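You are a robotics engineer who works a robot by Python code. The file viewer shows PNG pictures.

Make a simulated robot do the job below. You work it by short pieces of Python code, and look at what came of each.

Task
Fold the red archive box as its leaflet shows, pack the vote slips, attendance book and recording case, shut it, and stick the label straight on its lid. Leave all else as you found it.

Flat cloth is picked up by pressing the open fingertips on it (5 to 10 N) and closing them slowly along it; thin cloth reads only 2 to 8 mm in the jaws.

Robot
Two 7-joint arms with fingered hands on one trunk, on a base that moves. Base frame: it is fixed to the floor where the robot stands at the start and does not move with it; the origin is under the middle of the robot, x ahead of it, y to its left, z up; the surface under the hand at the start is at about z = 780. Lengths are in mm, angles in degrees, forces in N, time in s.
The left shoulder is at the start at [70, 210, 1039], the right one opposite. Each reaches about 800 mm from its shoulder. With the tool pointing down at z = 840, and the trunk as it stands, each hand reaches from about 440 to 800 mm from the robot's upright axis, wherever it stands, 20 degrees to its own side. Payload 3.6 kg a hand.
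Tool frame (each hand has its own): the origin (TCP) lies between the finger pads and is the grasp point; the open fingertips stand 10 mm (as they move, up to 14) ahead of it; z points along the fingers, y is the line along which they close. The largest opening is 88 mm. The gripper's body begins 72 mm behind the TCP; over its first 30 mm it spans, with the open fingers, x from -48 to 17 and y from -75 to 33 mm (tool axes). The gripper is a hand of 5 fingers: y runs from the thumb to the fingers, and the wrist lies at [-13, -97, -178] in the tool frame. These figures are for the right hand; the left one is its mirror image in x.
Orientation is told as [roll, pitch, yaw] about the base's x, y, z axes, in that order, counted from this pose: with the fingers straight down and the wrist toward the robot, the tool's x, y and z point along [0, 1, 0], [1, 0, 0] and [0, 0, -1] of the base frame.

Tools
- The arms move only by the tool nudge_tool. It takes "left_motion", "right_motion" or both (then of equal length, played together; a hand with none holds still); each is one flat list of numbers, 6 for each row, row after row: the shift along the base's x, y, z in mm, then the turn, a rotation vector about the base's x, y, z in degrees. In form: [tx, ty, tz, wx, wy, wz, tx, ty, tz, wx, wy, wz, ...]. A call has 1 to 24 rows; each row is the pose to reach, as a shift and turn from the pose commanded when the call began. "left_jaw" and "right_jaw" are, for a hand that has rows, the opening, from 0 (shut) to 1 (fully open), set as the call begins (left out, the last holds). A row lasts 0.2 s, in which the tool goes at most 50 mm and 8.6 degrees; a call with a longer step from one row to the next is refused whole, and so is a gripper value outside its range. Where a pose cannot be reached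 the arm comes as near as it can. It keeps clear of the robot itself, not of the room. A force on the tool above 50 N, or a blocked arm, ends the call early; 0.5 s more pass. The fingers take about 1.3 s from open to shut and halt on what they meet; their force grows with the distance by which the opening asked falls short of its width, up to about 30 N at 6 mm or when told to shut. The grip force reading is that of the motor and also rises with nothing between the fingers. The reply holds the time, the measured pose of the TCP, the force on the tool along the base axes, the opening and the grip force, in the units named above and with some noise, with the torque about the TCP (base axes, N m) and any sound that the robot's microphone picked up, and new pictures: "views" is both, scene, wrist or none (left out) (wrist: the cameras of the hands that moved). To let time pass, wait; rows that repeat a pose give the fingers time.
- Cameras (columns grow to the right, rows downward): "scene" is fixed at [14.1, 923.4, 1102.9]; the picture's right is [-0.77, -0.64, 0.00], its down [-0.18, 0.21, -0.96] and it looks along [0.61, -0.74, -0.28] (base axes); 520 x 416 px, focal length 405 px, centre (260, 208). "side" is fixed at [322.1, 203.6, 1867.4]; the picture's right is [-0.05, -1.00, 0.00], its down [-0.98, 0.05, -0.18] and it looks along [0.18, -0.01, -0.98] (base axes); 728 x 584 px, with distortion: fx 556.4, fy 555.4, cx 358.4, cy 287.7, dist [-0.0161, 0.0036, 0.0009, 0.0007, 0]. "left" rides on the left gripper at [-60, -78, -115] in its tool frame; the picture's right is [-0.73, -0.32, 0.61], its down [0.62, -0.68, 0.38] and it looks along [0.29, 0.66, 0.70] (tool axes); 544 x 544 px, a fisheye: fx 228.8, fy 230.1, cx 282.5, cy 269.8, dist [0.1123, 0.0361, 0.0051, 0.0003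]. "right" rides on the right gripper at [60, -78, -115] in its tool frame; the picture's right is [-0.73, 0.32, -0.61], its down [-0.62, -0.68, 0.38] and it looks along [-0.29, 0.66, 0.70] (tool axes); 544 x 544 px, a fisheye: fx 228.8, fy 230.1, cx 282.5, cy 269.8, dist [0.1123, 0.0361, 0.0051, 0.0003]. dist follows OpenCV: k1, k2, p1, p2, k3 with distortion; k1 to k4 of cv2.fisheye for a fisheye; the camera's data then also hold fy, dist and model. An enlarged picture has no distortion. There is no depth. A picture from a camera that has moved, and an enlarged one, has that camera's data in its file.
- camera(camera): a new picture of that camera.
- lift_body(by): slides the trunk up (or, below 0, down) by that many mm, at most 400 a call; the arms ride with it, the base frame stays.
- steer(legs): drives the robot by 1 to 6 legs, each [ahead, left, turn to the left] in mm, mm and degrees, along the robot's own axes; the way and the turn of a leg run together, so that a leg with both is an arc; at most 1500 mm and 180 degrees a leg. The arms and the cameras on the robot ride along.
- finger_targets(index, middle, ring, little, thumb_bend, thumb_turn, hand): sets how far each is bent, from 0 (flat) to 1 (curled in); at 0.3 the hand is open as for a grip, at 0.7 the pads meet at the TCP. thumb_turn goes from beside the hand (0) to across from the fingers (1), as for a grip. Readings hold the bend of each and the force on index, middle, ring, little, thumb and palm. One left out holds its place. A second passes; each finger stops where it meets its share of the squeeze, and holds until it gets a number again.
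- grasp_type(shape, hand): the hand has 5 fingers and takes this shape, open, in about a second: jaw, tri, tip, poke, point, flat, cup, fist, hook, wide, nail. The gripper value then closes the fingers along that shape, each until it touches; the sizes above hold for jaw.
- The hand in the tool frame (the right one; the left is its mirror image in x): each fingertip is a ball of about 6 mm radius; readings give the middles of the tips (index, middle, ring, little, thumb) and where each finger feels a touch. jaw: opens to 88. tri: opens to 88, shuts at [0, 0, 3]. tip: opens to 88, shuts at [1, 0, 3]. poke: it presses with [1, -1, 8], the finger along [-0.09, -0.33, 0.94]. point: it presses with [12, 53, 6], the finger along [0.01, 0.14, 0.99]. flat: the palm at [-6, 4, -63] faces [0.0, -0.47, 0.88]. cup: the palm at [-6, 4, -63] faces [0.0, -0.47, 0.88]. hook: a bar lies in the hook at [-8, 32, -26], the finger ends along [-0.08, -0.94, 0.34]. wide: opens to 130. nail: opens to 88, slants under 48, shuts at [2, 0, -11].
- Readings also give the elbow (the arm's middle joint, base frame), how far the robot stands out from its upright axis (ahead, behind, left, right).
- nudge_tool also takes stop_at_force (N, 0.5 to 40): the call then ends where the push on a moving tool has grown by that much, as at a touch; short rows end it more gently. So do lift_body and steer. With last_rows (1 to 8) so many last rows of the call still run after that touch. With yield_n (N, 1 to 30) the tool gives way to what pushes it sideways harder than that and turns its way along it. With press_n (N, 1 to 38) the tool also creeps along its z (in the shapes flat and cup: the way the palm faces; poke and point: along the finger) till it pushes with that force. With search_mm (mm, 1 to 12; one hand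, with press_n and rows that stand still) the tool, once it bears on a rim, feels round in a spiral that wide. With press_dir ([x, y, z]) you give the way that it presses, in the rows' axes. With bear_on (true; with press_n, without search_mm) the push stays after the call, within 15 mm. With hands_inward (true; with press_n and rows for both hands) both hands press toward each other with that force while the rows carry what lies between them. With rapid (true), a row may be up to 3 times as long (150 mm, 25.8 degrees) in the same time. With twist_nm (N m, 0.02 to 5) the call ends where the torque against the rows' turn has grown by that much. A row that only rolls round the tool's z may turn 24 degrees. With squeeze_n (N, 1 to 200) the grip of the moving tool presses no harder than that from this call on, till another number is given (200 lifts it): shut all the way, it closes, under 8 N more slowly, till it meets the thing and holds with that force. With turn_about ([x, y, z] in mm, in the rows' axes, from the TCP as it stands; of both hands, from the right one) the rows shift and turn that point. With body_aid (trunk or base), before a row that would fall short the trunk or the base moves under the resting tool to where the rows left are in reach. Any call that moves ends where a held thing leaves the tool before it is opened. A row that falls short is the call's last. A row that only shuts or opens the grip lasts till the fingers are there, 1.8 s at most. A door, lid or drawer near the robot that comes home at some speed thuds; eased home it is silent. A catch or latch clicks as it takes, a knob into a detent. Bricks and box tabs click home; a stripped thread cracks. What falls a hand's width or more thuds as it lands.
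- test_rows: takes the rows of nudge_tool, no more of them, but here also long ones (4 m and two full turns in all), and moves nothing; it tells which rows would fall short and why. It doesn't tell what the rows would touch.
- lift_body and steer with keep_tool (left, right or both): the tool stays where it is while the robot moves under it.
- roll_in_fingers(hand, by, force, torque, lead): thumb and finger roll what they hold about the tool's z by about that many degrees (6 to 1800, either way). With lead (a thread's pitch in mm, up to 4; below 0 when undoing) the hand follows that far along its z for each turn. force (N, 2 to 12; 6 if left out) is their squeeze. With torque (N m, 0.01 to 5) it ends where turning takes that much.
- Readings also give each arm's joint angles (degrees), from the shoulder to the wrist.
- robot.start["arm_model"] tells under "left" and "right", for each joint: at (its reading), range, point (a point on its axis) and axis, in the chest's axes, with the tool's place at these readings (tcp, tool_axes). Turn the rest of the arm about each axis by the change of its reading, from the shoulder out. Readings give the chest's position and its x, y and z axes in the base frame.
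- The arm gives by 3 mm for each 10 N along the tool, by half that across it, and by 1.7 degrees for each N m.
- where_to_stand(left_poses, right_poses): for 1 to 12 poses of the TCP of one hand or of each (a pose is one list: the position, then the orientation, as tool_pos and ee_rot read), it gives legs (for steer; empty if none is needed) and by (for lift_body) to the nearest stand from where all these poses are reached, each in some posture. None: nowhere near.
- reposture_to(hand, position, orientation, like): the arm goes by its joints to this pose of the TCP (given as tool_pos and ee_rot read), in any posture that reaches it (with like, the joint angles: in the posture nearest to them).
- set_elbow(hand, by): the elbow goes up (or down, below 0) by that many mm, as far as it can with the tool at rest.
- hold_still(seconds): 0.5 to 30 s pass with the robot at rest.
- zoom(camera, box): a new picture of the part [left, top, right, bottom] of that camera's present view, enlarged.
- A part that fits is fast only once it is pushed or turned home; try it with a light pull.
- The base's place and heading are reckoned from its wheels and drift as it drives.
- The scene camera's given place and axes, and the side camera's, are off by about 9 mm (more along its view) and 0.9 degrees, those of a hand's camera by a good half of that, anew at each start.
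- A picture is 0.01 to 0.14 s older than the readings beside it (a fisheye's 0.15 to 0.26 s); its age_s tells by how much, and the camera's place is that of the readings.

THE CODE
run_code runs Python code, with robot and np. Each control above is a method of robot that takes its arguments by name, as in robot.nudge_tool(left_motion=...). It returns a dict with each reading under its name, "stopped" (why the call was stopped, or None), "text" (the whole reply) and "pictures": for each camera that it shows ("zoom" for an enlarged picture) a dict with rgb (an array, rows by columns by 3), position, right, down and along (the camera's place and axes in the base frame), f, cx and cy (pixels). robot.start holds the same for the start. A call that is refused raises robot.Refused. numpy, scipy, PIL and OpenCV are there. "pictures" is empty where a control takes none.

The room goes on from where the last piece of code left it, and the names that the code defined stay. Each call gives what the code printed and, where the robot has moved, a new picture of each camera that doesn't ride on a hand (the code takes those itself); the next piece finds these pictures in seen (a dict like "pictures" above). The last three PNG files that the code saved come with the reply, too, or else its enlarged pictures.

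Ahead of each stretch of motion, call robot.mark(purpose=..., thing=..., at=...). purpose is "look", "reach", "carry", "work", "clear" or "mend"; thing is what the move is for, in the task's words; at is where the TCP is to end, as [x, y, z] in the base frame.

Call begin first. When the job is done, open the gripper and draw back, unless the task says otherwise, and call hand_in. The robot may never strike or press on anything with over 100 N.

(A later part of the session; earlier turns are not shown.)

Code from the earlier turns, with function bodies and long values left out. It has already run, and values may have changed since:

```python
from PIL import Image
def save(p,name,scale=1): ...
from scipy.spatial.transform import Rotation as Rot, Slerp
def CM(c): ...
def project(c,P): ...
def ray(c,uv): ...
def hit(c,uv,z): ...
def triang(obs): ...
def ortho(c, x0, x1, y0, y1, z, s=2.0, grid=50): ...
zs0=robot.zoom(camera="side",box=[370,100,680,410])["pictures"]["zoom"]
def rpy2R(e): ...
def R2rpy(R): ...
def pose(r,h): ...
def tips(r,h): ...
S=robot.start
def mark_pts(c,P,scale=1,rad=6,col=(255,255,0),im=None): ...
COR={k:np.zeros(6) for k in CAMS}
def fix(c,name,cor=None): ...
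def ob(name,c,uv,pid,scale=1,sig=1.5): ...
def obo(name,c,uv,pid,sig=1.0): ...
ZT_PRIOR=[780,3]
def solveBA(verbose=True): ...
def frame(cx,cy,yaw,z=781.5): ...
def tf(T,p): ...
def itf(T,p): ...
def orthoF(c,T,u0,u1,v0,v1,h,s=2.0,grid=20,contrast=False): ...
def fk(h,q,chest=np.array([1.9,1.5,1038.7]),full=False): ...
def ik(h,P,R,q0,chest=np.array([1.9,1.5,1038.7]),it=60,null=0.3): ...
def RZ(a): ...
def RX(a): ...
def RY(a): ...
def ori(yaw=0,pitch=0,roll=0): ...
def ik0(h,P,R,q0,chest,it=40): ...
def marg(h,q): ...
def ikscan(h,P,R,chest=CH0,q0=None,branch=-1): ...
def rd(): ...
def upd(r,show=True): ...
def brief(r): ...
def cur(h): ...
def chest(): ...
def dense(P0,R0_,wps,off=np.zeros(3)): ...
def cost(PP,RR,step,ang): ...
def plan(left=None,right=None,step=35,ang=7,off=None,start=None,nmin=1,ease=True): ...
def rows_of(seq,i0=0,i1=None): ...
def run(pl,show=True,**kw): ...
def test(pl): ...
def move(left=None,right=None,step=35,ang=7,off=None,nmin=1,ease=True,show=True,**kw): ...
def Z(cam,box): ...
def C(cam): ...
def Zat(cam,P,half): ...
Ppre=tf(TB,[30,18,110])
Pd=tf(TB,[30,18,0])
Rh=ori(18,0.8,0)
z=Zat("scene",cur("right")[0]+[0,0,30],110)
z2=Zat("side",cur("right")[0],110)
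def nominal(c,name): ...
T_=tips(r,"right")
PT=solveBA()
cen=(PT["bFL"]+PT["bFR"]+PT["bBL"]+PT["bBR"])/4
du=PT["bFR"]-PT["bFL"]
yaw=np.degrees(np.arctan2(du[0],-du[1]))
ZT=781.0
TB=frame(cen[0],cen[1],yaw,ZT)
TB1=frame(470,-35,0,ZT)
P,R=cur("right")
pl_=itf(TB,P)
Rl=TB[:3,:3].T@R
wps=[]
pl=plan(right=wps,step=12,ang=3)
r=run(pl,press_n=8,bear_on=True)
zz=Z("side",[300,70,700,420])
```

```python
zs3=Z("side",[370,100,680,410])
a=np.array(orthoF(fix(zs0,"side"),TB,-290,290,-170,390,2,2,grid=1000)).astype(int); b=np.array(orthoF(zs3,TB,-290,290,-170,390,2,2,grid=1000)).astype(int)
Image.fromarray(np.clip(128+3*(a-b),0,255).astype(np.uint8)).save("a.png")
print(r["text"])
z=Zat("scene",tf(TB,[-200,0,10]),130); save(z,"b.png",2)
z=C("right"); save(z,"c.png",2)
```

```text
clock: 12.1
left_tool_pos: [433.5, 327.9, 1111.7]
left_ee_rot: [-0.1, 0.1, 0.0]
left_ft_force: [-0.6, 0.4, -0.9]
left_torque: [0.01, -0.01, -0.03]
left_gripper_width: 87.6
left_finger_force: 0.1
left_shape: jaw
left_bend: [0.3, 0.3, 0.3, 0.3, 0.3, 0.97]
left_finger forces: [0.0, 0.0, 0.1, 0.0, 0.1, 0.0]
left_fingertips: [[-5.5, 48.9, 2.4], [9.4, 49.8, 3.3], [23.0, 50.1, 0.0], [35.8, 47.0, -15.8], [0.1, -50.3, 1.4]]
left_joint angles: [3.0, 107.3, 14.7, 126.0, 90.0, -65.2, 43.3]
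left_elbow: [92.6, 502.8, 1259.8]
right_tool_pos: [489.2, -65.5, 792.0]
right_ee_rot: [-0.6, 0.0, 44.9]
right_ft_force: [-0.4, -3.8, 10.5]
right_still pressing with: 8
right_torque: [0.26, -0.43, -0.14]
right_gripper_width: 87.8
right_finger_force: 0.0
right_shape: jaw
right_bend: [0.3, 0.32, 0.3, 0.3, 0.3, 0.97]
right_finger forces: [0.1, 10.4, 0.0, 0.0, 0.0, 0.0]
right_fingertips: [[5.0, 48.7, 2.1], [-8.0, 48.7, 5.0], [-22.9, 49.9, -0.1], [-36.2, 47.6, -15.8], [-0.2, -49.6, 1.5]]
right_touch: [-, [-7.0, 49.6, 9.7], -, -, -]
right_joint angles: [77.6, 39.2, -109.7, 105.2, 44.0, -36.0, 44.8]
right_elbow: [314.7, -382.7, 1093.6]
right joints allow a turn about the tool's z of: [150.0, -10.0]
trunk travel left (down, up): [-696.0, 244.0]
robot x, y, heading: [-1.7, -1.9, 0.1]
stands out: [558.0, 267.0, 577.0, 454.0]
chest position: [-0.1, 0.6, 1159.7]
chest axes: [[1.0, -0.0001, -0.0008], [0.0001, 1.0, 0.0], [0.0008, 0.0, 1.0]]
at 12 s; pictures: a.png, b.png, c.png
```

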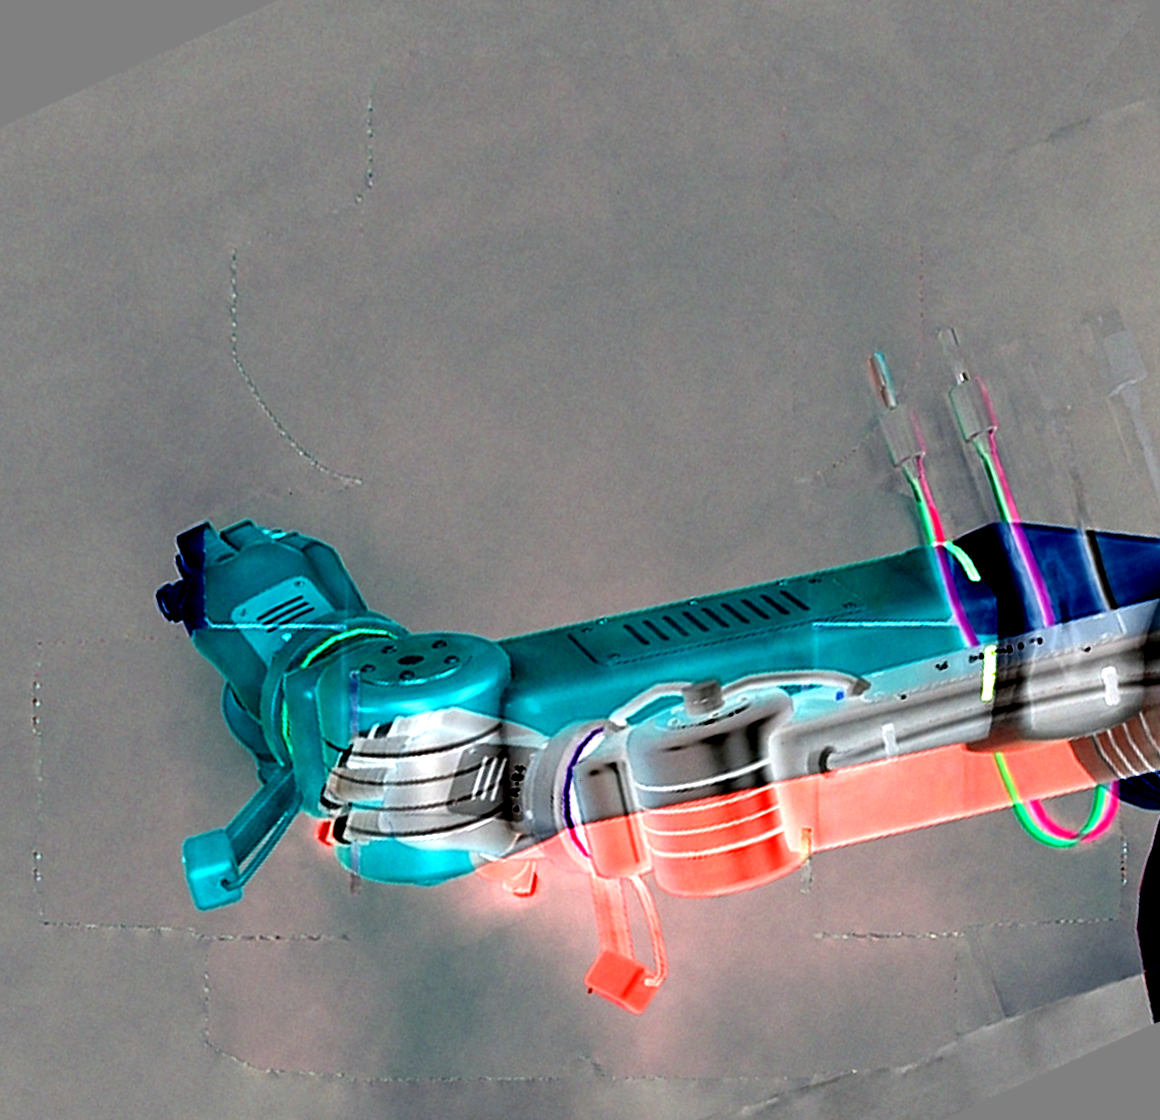

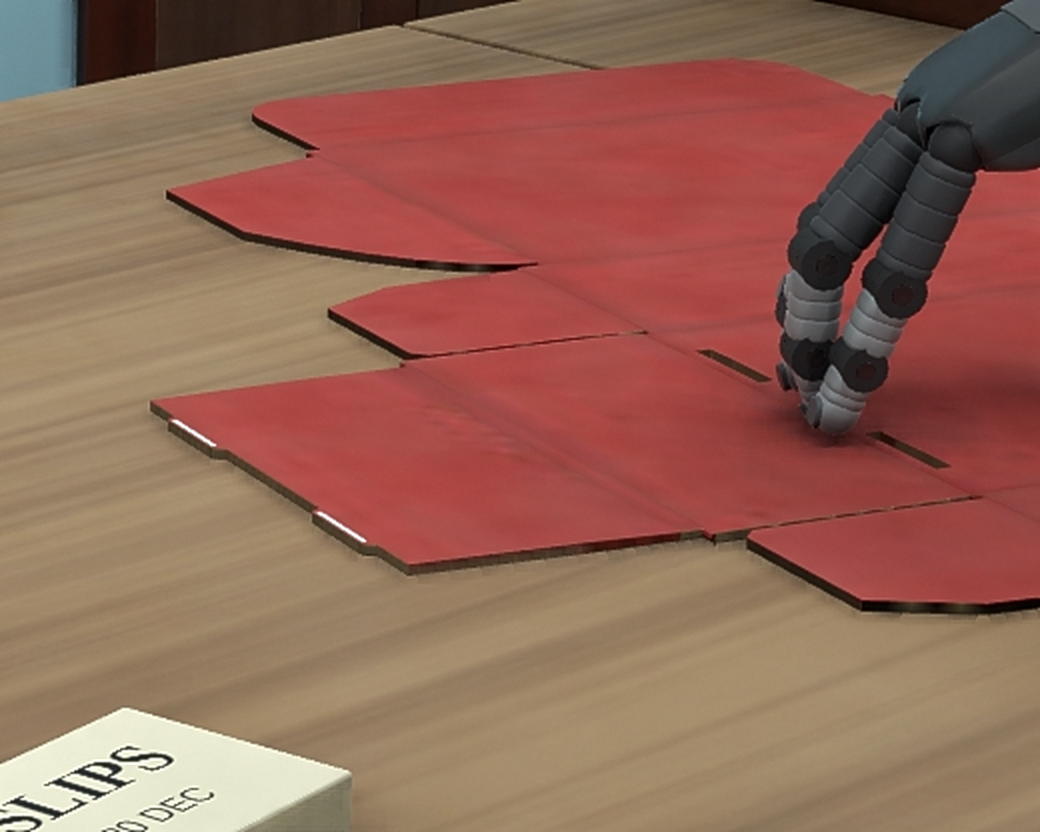

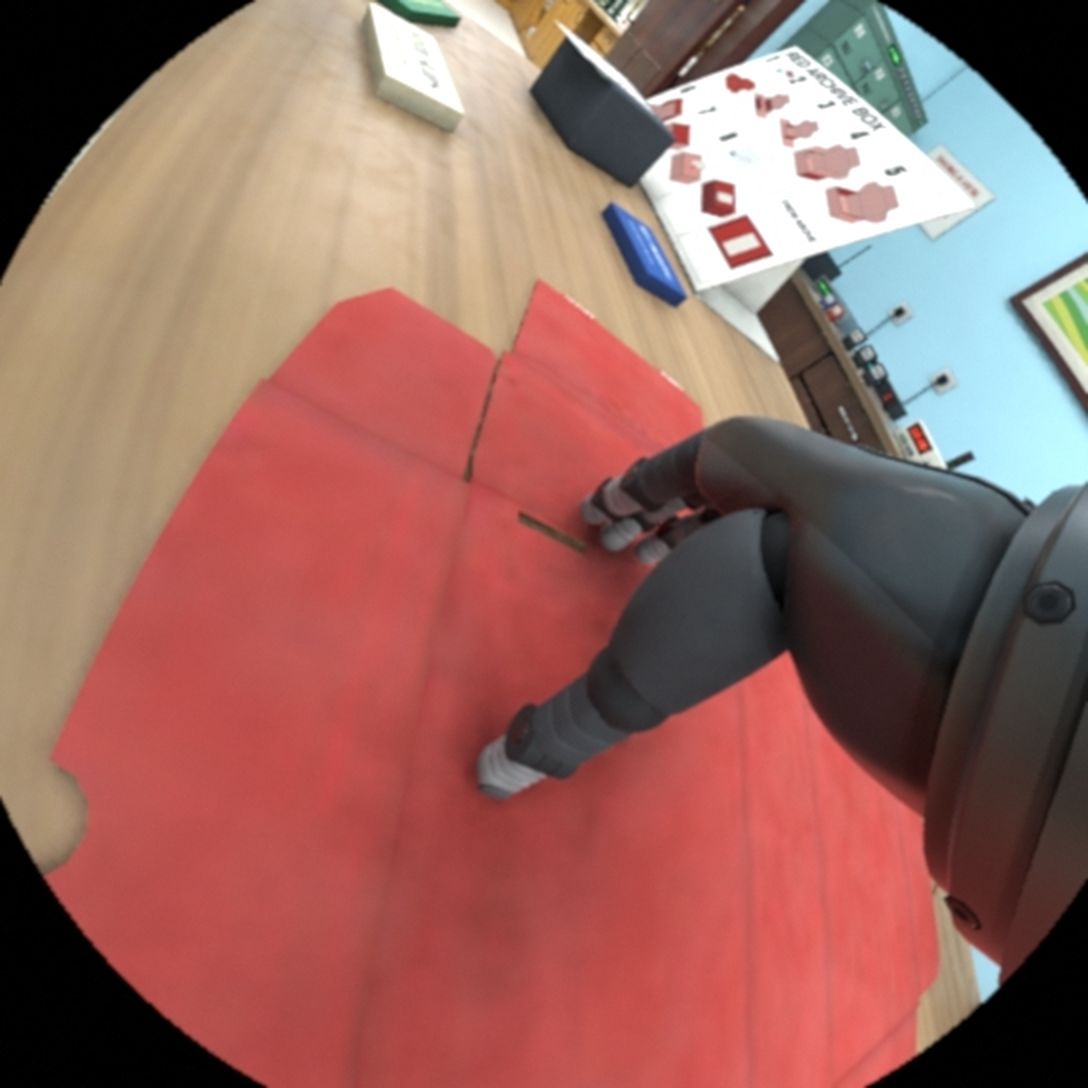

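```python
z=Z("scene",[350,165,460,235]); save(z,"a.png",2)
z=Z("side",[590,215,728,385]); save(z,"b.png",1.5)
z=Z("scene",[385,185,460,235]); save(z,"c.png",2)
```

```text
at 12 s; pictures: a.png, b.png, c.png
```

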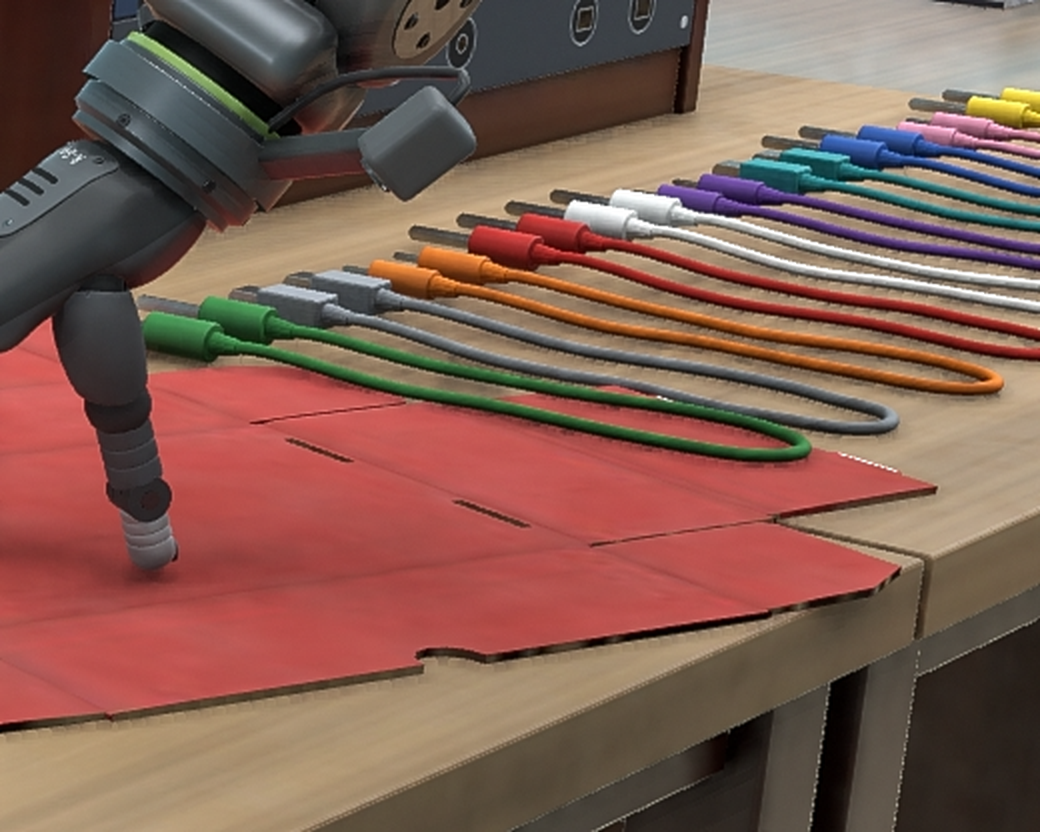

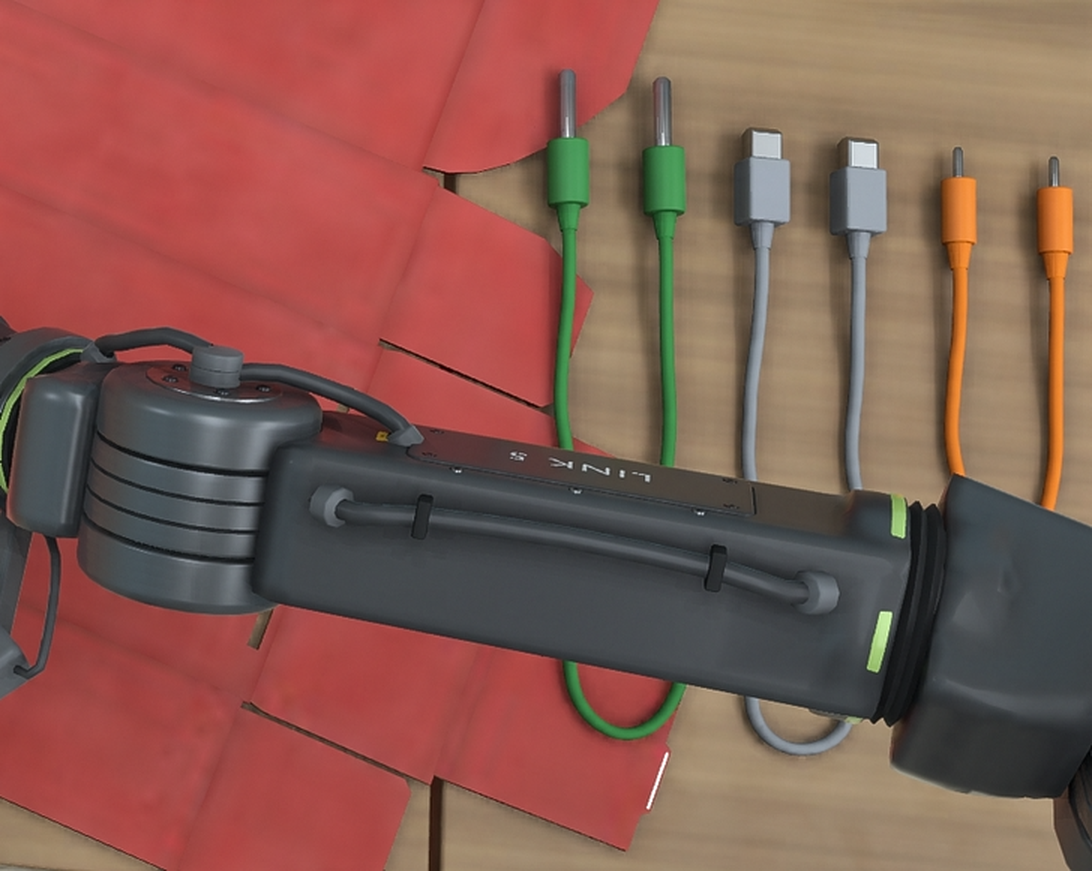

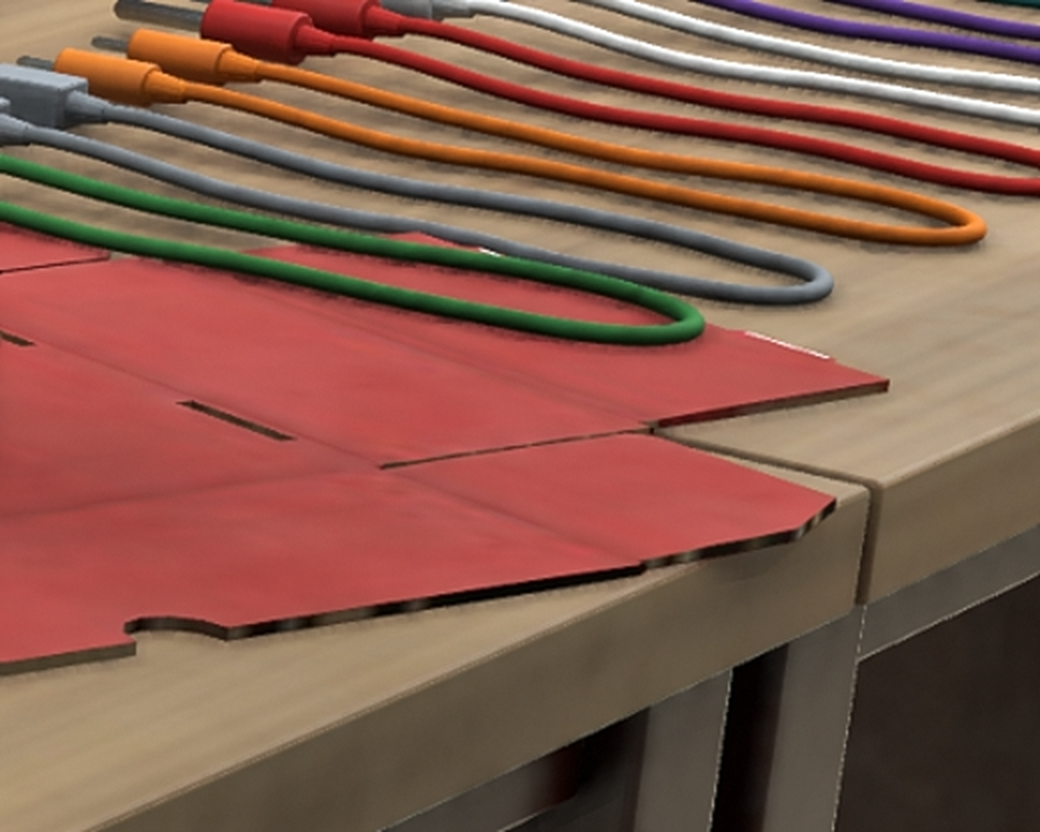

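```python
def bo(T,yaw=0,pitch=0,roll=0): return T[:3,:3]@RZ(90)@ori(yaw,pitch,roll)
print(R2rpy(bo(TB)))
robot.mark(purpose="reach",thing="red archive box: front wall",at=tf(TB,[-70,-140,45]).round().tolist())
upd(robot.grasp_type(shape="nail",hand="left"),False); print(rd()["left_fingertips"],rd()["left_bend"])
P,R=cur("right"); Rr=bo(TB,70,-1.0); Pr=tf(TB,[45,10,0])
wr=[(P+[0,-4,12],R),([Pr[0],Pr[1]+15,806],Rr),([Pr[0],Pr[1],797],Rr)]
wl=[(tf(TB,[-150,-160,170]),bo(TB,8,-5)),(tf(TB,[-70,-140,45]),bo(TB,0,-10))]
pl=plan(left=wl,right=wr,step=40); test(pl)
r=run(pl,left_jaw=0.42)
print(r["left_fingertips"],r["left_bend"])
z=Zat("scene",cur("left")[0]+[0,0,20],75); mark_pts(z,tips(r,"left"),2).save("a.png")
z2=Z("left",[150,190,380,420]); mark_pts(z2,tips(r,"left"),2).save("b.png")
```

```text
[  0.    0.  -27.4]
[[-1.6, 49.2, 2.2], [6.2, -3.0, -38.6], [21.1, -5.8, -42.6], [30.9, -7.3, -45.8], [0.1, -50.3, 1.4]] [0.3, 0.92, 0.93, 0.92, 0.33, 0.97]
left hand would fall short: row 9, 10, 11, 12, 13 (row 9: joint 1, 2 at its end (1 is at the shoulder); short by 6.0 mm and 0.0 degrees; another posture of the arm reaches the last pose; with body_aid the robot looks for a place from which the rows are in reach)
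left fingertips at the last pose, as now bent (base frame): [[439.0, -49.0, 832.0], [391.0, -15.0, 863.0], [394.0, -1.0, 867.0], [396.0, 10.0, 871.0], [353.0, -3.0, 816.0]]
right fingertips at the last pose, as now bent (base frame): [[509.0, -158.0, 792.0], [520.0, -167.0, 791.0], [528.0, -178.0, 794.0], [536.0, -189.0, 810.0], [440.0, -230.0, 793.0]]
t 15.5 stopped: None
  L [416.8, 51.2, 945.4] [-0.1, -5.2, -20.0] F [-0.4, 0.0, -0.6] w 36.9 ff [0.0, 0.1, 0.0, 0.1, 0.1, 0.1] q [-66, 147, 55, 138, 40, -62, 103]
  R [478.6, -157.6, 804.3] [0.1, 0.0, 43.6] F [0.1, -0.2, -0.3] w 87.7 ff [0.0, 0.2, 0.0, 0.1, 0.0, 0.1] q [83, 54, -115, 111, 52, -29, 34]
  > left hand out of reach, approached as far as the arm can: row 9 (row 9: joint 1, 2 at its end (1 is at the shoulder); short by 7.0 mm and 0.0 degrees)
  > left joints allow a turn about the tool's z of: [40.0, 0.0]
  > right joints allow a turn about the tool's z of: [150.0, -10.0]
[[-2.1, 23.7, -10.5], [7.1, -2.9, -39.7], [21.2, -6.7, -45.7], [31.1, -7.7, -50.9], [-0.1, -24.9, -12.0]] [0.62, 0.93, 0.95, 0.96, 0.41, 1.0]
at 15 s; pictures: scene, side, a.png, b.png
```

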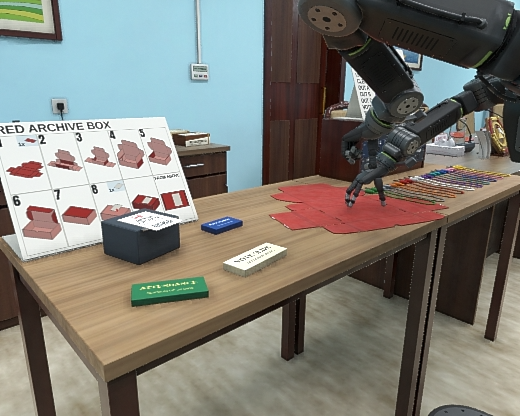

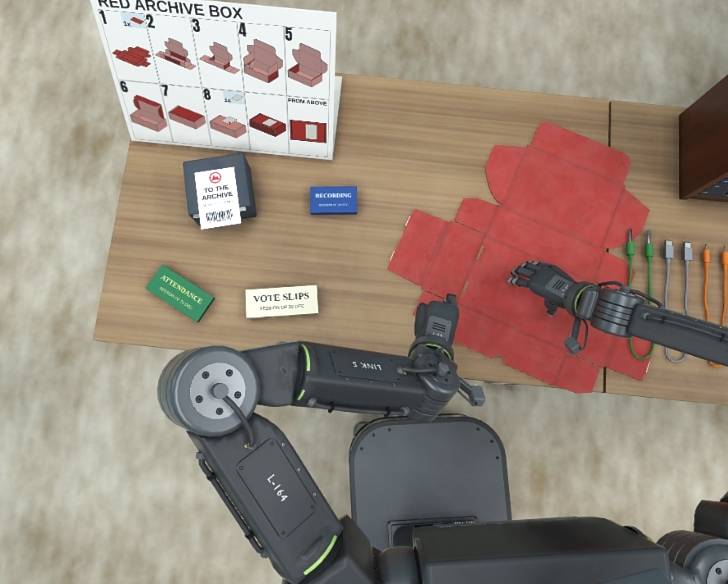

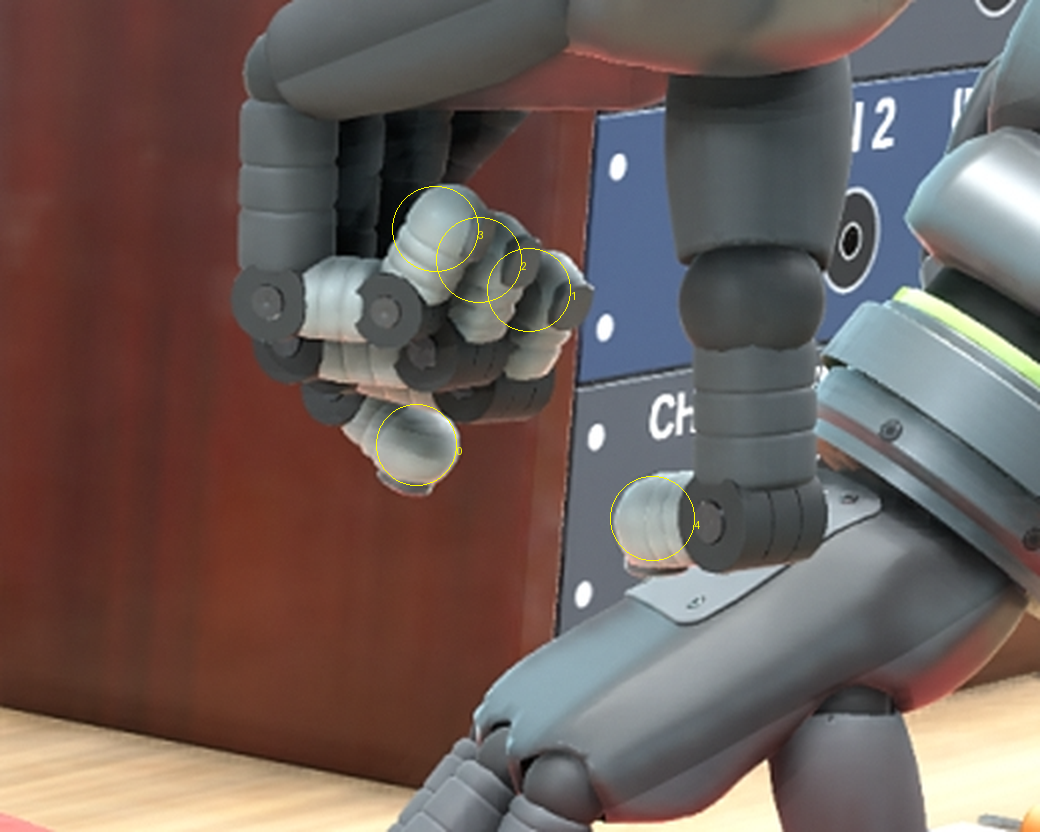

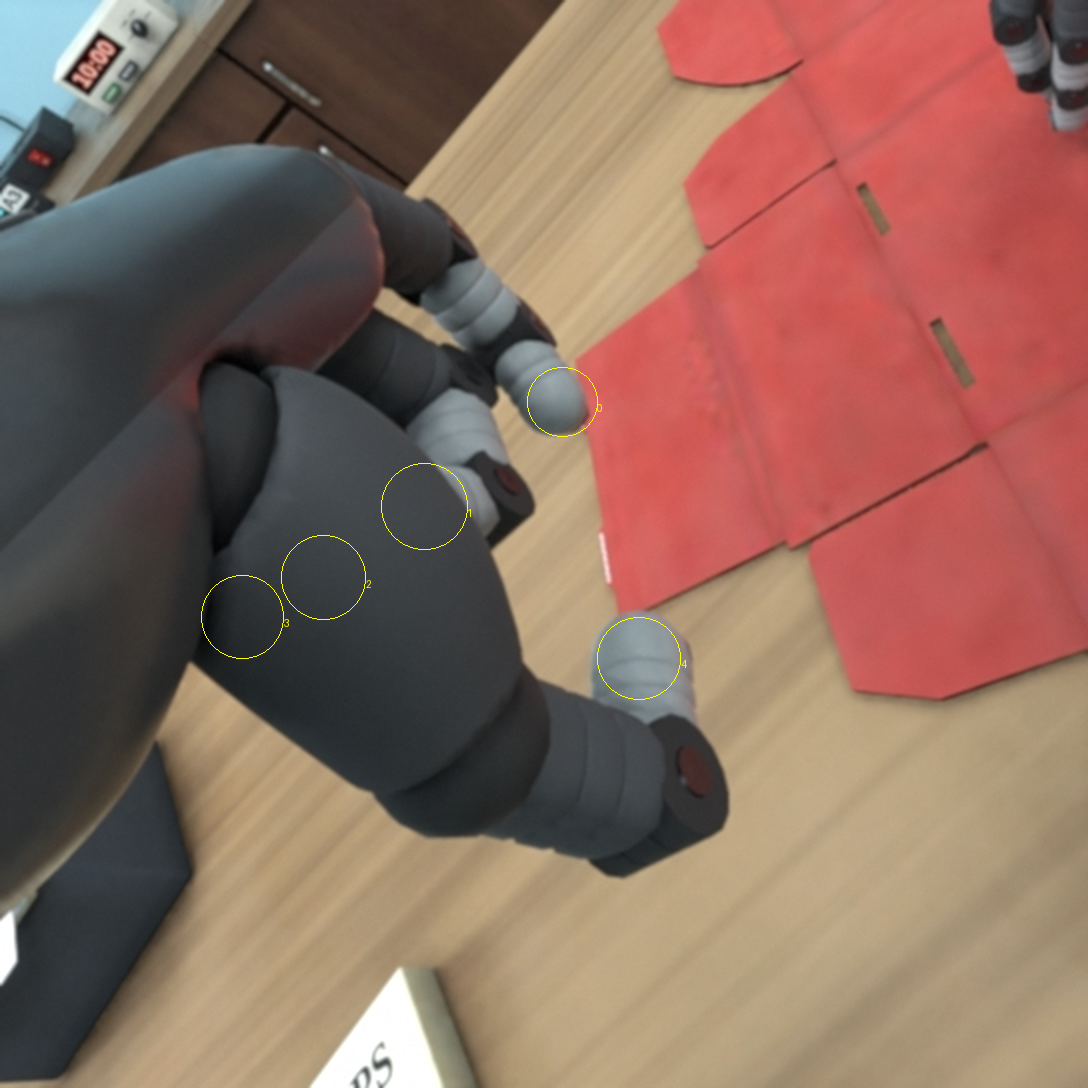

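```python
q0=np.array(rd()["left_joint angles"]); ch=chest(); print(ch)
Pt=tf(TB,[-75,-140,95]); Rt=bo(TB,0,0)
b=ikscan("left",Pt,Rt,ch); print(Pt,np.round(b[1]),b[0],b[2])
for nm,Pp,Rp in [("low",tf(TB,[-70,-135,5]),bo(TB,0,0)),("low-15",tf(TB,[-70,-135,5]),bo(TB,-15,0)),("mid",tf(TB,[-70,-60,55]),bo(TB,0,0)),("over",tf(TB,[-70,-10,40]),bo(TB,0,20))]:
    bb=ikscan("left",Pp,Rp,ch); print(nm,np.round(bb[1]),round(bb[0]),bb[2])
for f in np.linspace(0,1,9):
    p,R_,pts,_=fk("left",q0+(b[1]-q0)*f,ch,True); print(p,R2rpy(R_),pts[3])
```

```text
[   2.3   -0.8 1158.3]
[398.5 -20.6 876. ] [ 100.   20. -121.  127.   38.  -62.  100.] 17.326173992095335 [ 365.2  287.5 1194.7]
low [  85.   17. -125.  116.   25.  -61.  101.] 20 [ 367.5  274.3 1115.6]
low-15 [  69.   28. -106.  116.   26.  -56.   67.] 25 [ 332.2  327.  1049.8]
mid [  89.   14. -116.  105.   40.  -56.   87.] 25 [ 373.5  256.4 1142.5]
over [  87.    1. -112.   72.   80.  -56.   50.] 24 [ 375.6  186.4 1130. ]
[413.2  49.5 946.7] [  0.1  -5.5 -19.9] [ 322.2  356.5 1254.6]
[473.4 217.1 981.5] [  6.1 -11.4   2.3] [ 237.3  429.8 1292. ]
[464.5 337.7 990.8] [  0.1 -12.8  23.2] [ 151.1  483.9 1269.8]
[442.6 370.2 953.8] [-11.2  -6.3  36.1] [ 100.9  511.9 1200. ]
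[444.3 308.8 907. ] [-22.3   3.5  36. ] [ 108.4  510.9 1116.3]
[454.2 185.4 890.4] [-31.    9.5  23.8] [ 168.9  481.9 1058.2]
[439.1  55.8 899.2] [-32.6   8.4   5.4] [ 255.1  430.1 1052.7]
[403.5 -23.6 896.9] [-22.3   3.4 -13. ] [ 330.5  362.8 1104.1]
[398.5 -20.6 876. ] [ -0.    0.  -27.4] [ 365.2  287.5 1194.7]
at 15 s; pictures: none, as the robot has not moved
```

```python
Pt=tf(TB,[-75,-146,75]); Rt=bo(TB,-5,0)
try:
    upd(robot.reposture_to(hand="left",position=Pt.round(1).tolist(),orientation=R2rpy(Rt).round(1).tolist(),like=[70,32,-100,125,25,-60,78]))
except robot.Refused as e: print("refused",e); raise
print(rd()["left_fingertips"])
r=upd(robot.finger_targets(hand="left",index=0.92),False); print(r["left_fingertips"],r["left_bend"],r["left_shape"])
robot.mark(purpose="work",thing="red archive box: hold the base down",at=tf(TB,[45,10,11]).round().tolist())
Pr=tf(TB,[45,10,0]); Rr=bo(TB,70,-1.0)
move(right=[([Pr[0],Pr[1],793.5],Rr)],step=8,show=False)
r=upd(robot.nudge_tool(right_motion=[0]*18,press_n=8,bear_on=True))
print(tips(r,"right"))
z=Zat("scene",cur("left")[0]+[0,0,0],90); mark_pts(z,tips(r,"left"),2).save("a.png")
z2=Z("left",[200,200,460,460]); mark_pts(z2,tips(r,"left"),2).save("b.png")
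```

```text
t 20.1 stopped: None
  L [394.1, -18.6, 855.0] [0.1, 0.2, -32.5] F [0.3, 0.2, 0.5] w 36.9 ff [0.0, 0.0, 0.0, 0.0, 0.1, 0.1] q [72, 29, -98, 126, 32, -73, 74]
  R [478.5, -158.0, 804.1] [0.1, 0.1, 43.6] F [-0.3, 0.0, -0.3] w 87.7 ff [0.0, 0.0, 0.0, 0.0, 0.0, 0.1] q [83, 54, -115, 111, 52, -29, 34]
[[-2.1, 23.7, -10.5], [7.1, -2.9, -39.7], [21.2, -6.7, -45.7], [31.1, -7.7, -50.9], [-0.1, -24.9, -12.0]]
[[-3.7, -10.3, -33.1], [7.1, -2.9, -39.7], [21.2, -6.7, -45.7], [31.1, -7.7, -50.9], [-0.1, -24.9, -12.0]] [0.9, 0.93, 0.95, 0.96, 0.41, 1.0] fingers
t 24.7 stopped: None
  L [391.8, -17.2, 856.3] [0.0, 0.1, -32.6] F [-0.2, -0.5, 0.0] w 12.9 ff [0.0, 0.1, 0.0, 0.0, 0.1, 0.0] q [72, 29, -98, 126, 32, -73, 73]
  R [474.4, -193.5, 790.5] [0.1, -1.5, 42.6] F [-2.2, -1.1, 8.4] w 87.2 ff [0.1, 7.6, 0.0, 0.0, 1.3, 0.0] q [82, 59, -117, 109, 52, -24, 29]
  > right joints allow a turn about the tool's z of: [150.0, 0.0]
[[ 506.9 -156.8  789.7]
 [ 517.1 -166.9  788.7]
 [ 526.6 -176.6  791.9]
 [ 533.6 -188.2  807.5]
 [ 436.6 -228.2  787.5]]
at 25 s; pictures: scene, side, a.png, b.png
```

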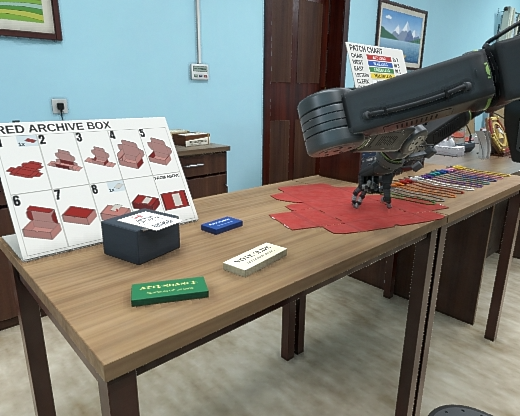

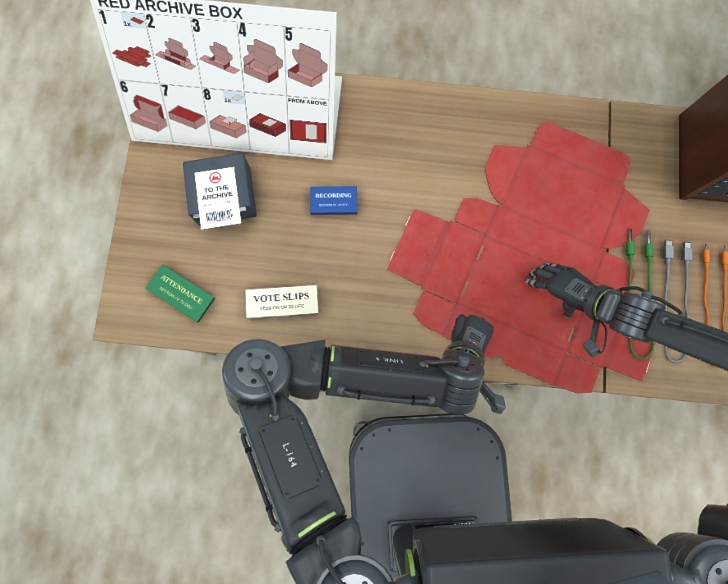

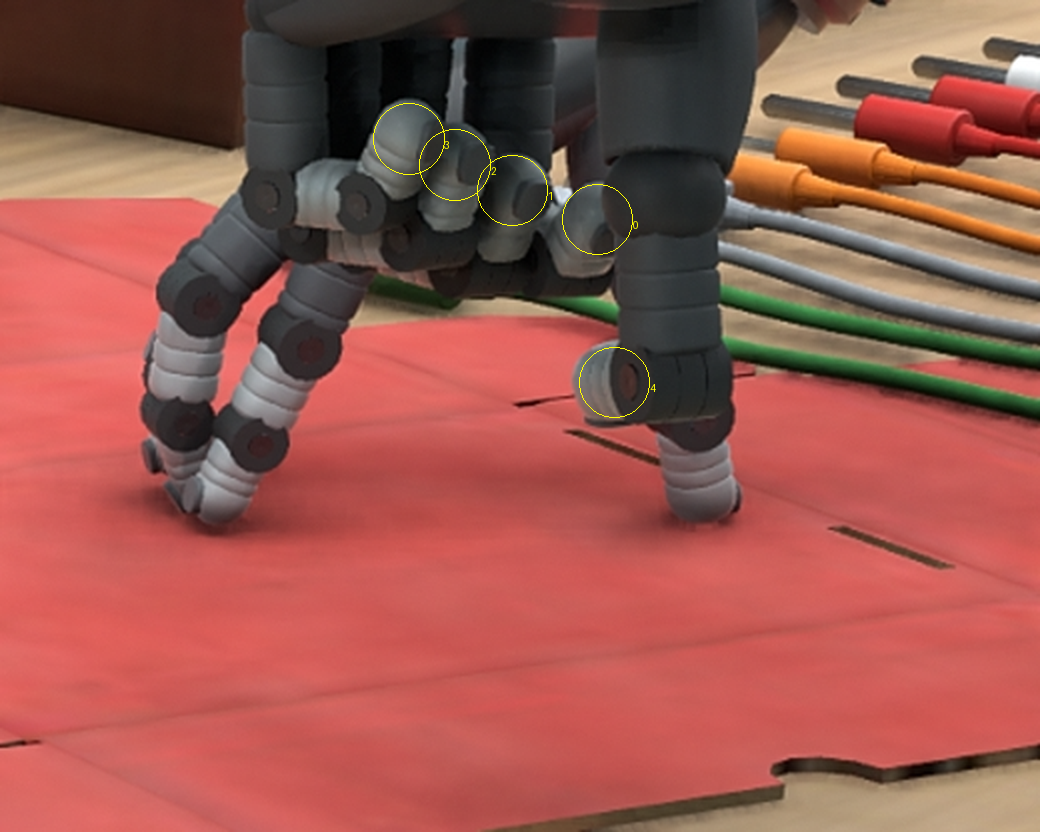

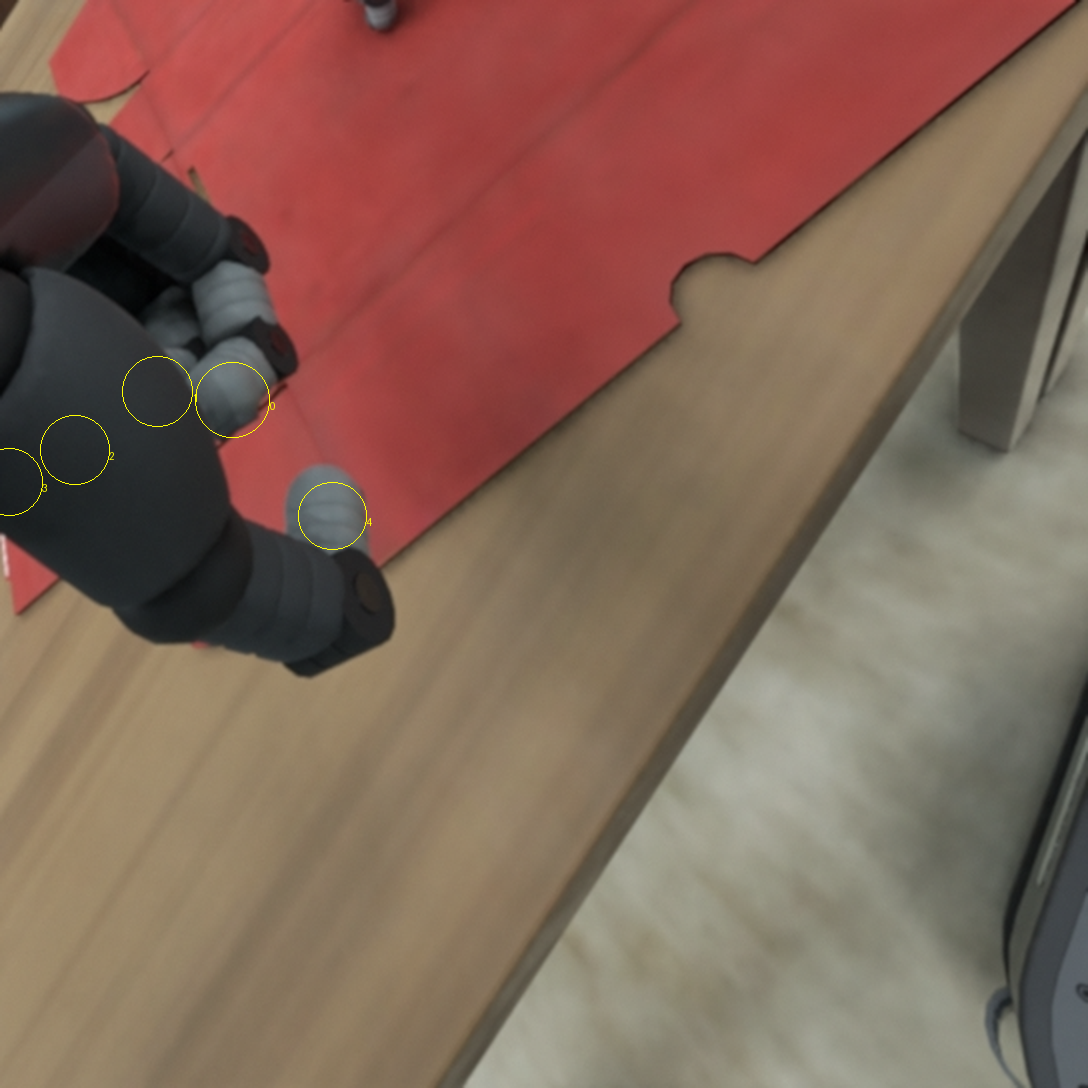

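```python
def tipoff(h,i): return np.array(rd()[h+"_fingertips"][i],float)
def at(h,i,Pw,R): return (np.array(Pw,float)-R@tipoff(h,i),R)
Rn=bo(TB,-3,4)
robot.mark(purpose="reach",thing="red archive box: front wall's edge",at=at("left",4,tf(TB,[-72,-161,8]),Rn)[0].round().tolist())
move(left=[at("left",4,tf(TB,[-72,-162,15]),Rn)],step=30,show=False)
r=move(left=[at("left",4,tf(TB,[-72,-162,3]),Rn)],step=2,ease=False,stop_at_force=2)
print(itf(TB,tips(r,"left")[4]),r.get("left_touch"))
z=Zat("scene",tips(r,"left")[4],45); mark_pts(z,tips(r,"left"),2).save("a.png")
z2=Z("left",[260,280,380,400]); mark_pts(z2,tips(r,"left"),2).save("b.png")
```

```text
t 28.1 stopped: stopped in row 6 (left hand): the force on the tool changed by as much as was asked; the commanded pose now lies on the row's line, as far along as the tool got
  L [397.1, -27.0, 772.9] [0.2, 4.1, -30.5] F [-0.1, 0.1, 0.6] w 12.5 ff [0.0, 0.0, 0.0, 0.0, 1.0, 0.1] q [64, 24, -103, 114, 26, -68, 74]
  R [474.0, -193.8, 790.7] [0.1, -1.6, 42.6] F [-2.9, -1.4, 7.7] w 82.9 ff [0.1, 6.9, 0.0, 0.0, 1.3, 0.0] q [81, 59, -116, 109, 52, -24, 29]
  > left joints allow a turn about the tool's z of: [50.0, -120.0]
  > stopped in row 6 (left hand): the force on the tool changed by as much as was asked; the commanded pose now lies on the row's line, as far along as the tool got
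[ -69.8 -162.2    5.5] [None, None, None, None, [3.5, -19.1, -5.5]]
at 28 s; pictures: scene, side, a.png, b.png
```

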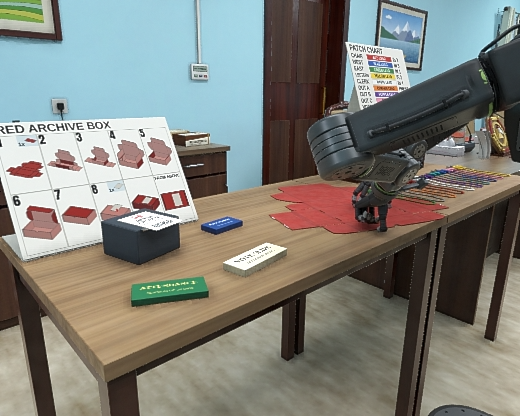

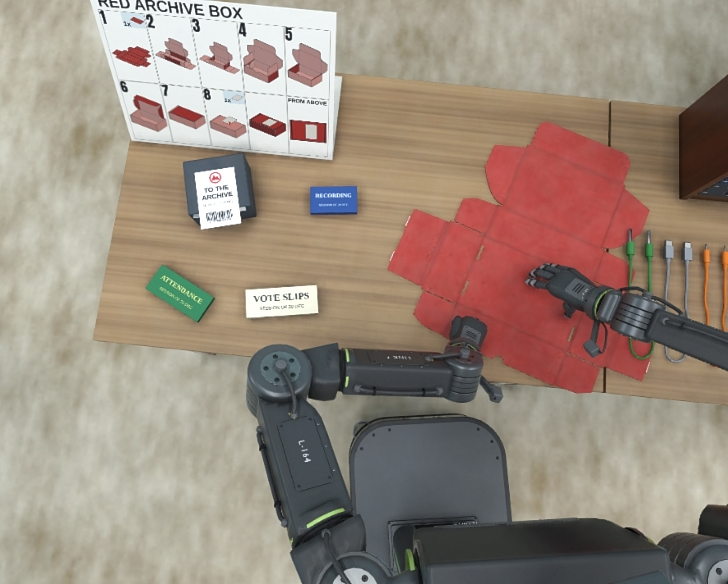

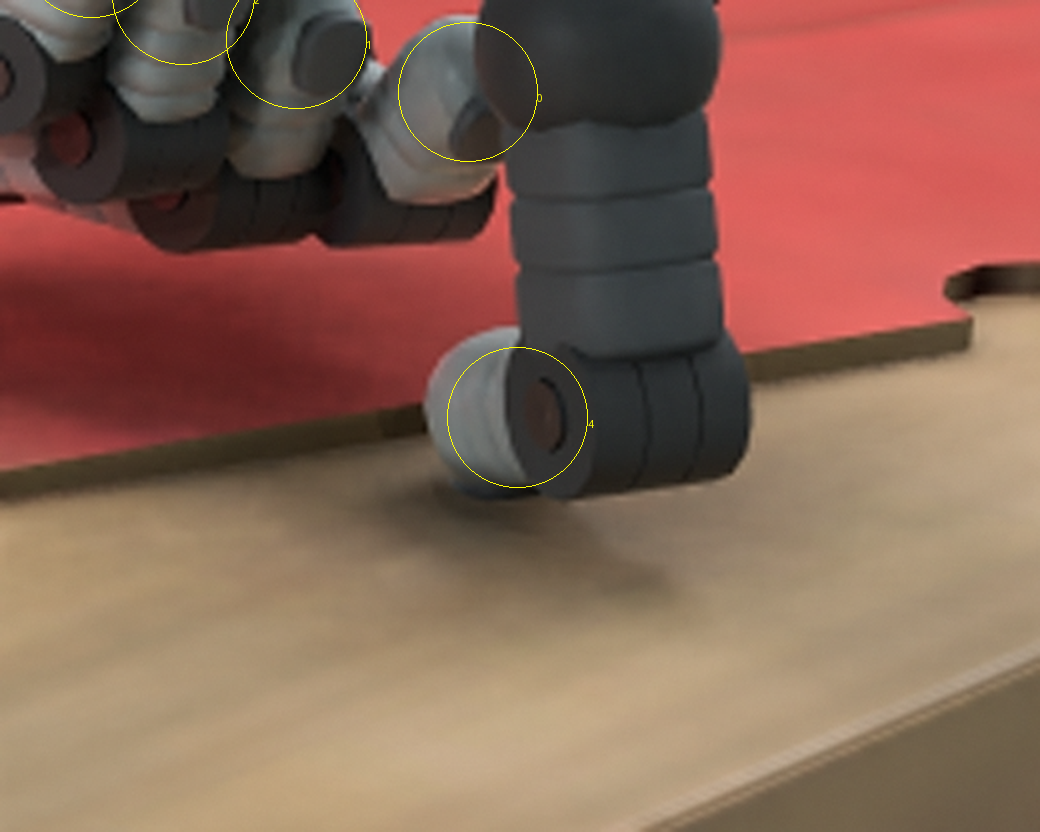

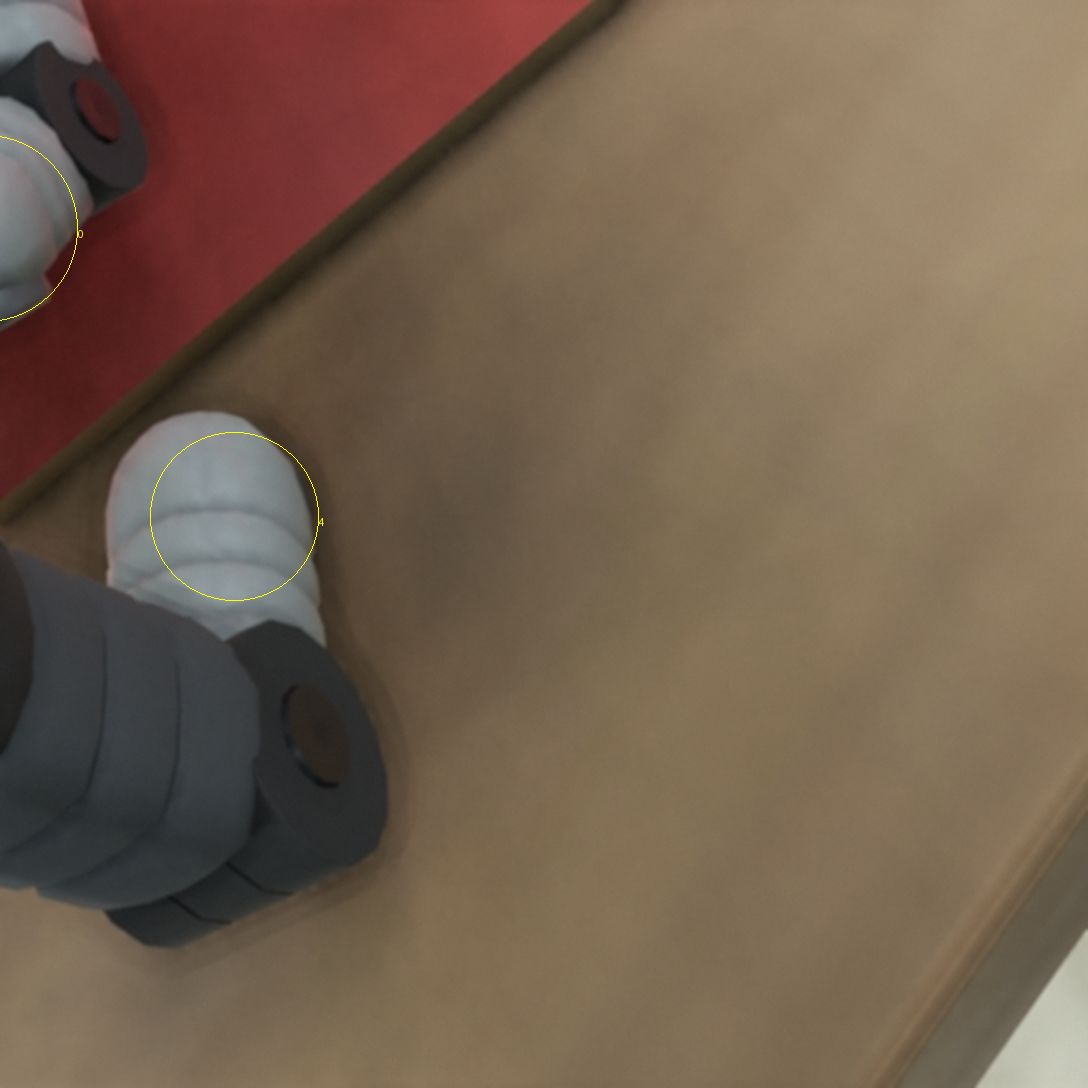

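```python
ZT=780.0; TB[2,3]=ZT
P,R=cur("left"); vdir=TB[:3,1]
robot.mark(purpose="work",thing="red archive box: front wall",at=(P+16*vdir).round().tolist())
r=move(left=[(P+16*vdir,R)],step=2.5,ease=False,press_n=2,stop_at_force=5)
print(itf(TB,tips(r,"left")[4]),r.get("left_touch"),r["left_fingertips"][4])
z=Zat("scene",tips(r,"left")[4],45); mark_pts(z,tips(r,"left"),2).save("a.png")
z2=Z("left",[260,280,380,400]); mark_pts(z2,tips(r,"left"),2).save("b.png")
```

```text
t 30.0 stopped: stopped in row 7 (left hand): the force on the tool changed by as much as was asked; the commanded pose now lies on the row's line, as far along as the tool got
  L [406.9, -31.0, 774.4] [0.2, 4.2, -30.4] F [-2.1, 0.1, 1.5] w 13.0 ff [0.1, 0.0, 0.0, 0.0, 2.3, 0.1] q [65, 24, -102, 111, 28, -67, 73]
  R [474.5, -193.6, 790.5] [0.0, -1.3, 42.6] F [0.2, -1.5, 7.5] w 79.0 ff [0.0, 4.8, 0.0, 0.0, 3.1, 0.1] q [82, 59, -117, 109, 53, -24, 29]
  > left joints allow a turn about the tool's z of: [50.0, -110.0]
  > stopped in row 7 (left hand): the force on the tool changed by as much as was asked; the commanded pose now lies on the row's line, as far along as the tool got
[ -70.7 -152.8    7.4] [None, None, None, None, [-0.4, -21.5, -8.1]] [-0.2, -25.9, -11.1]
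at 31 s; pictures: scene, side, a.png, b.png
```

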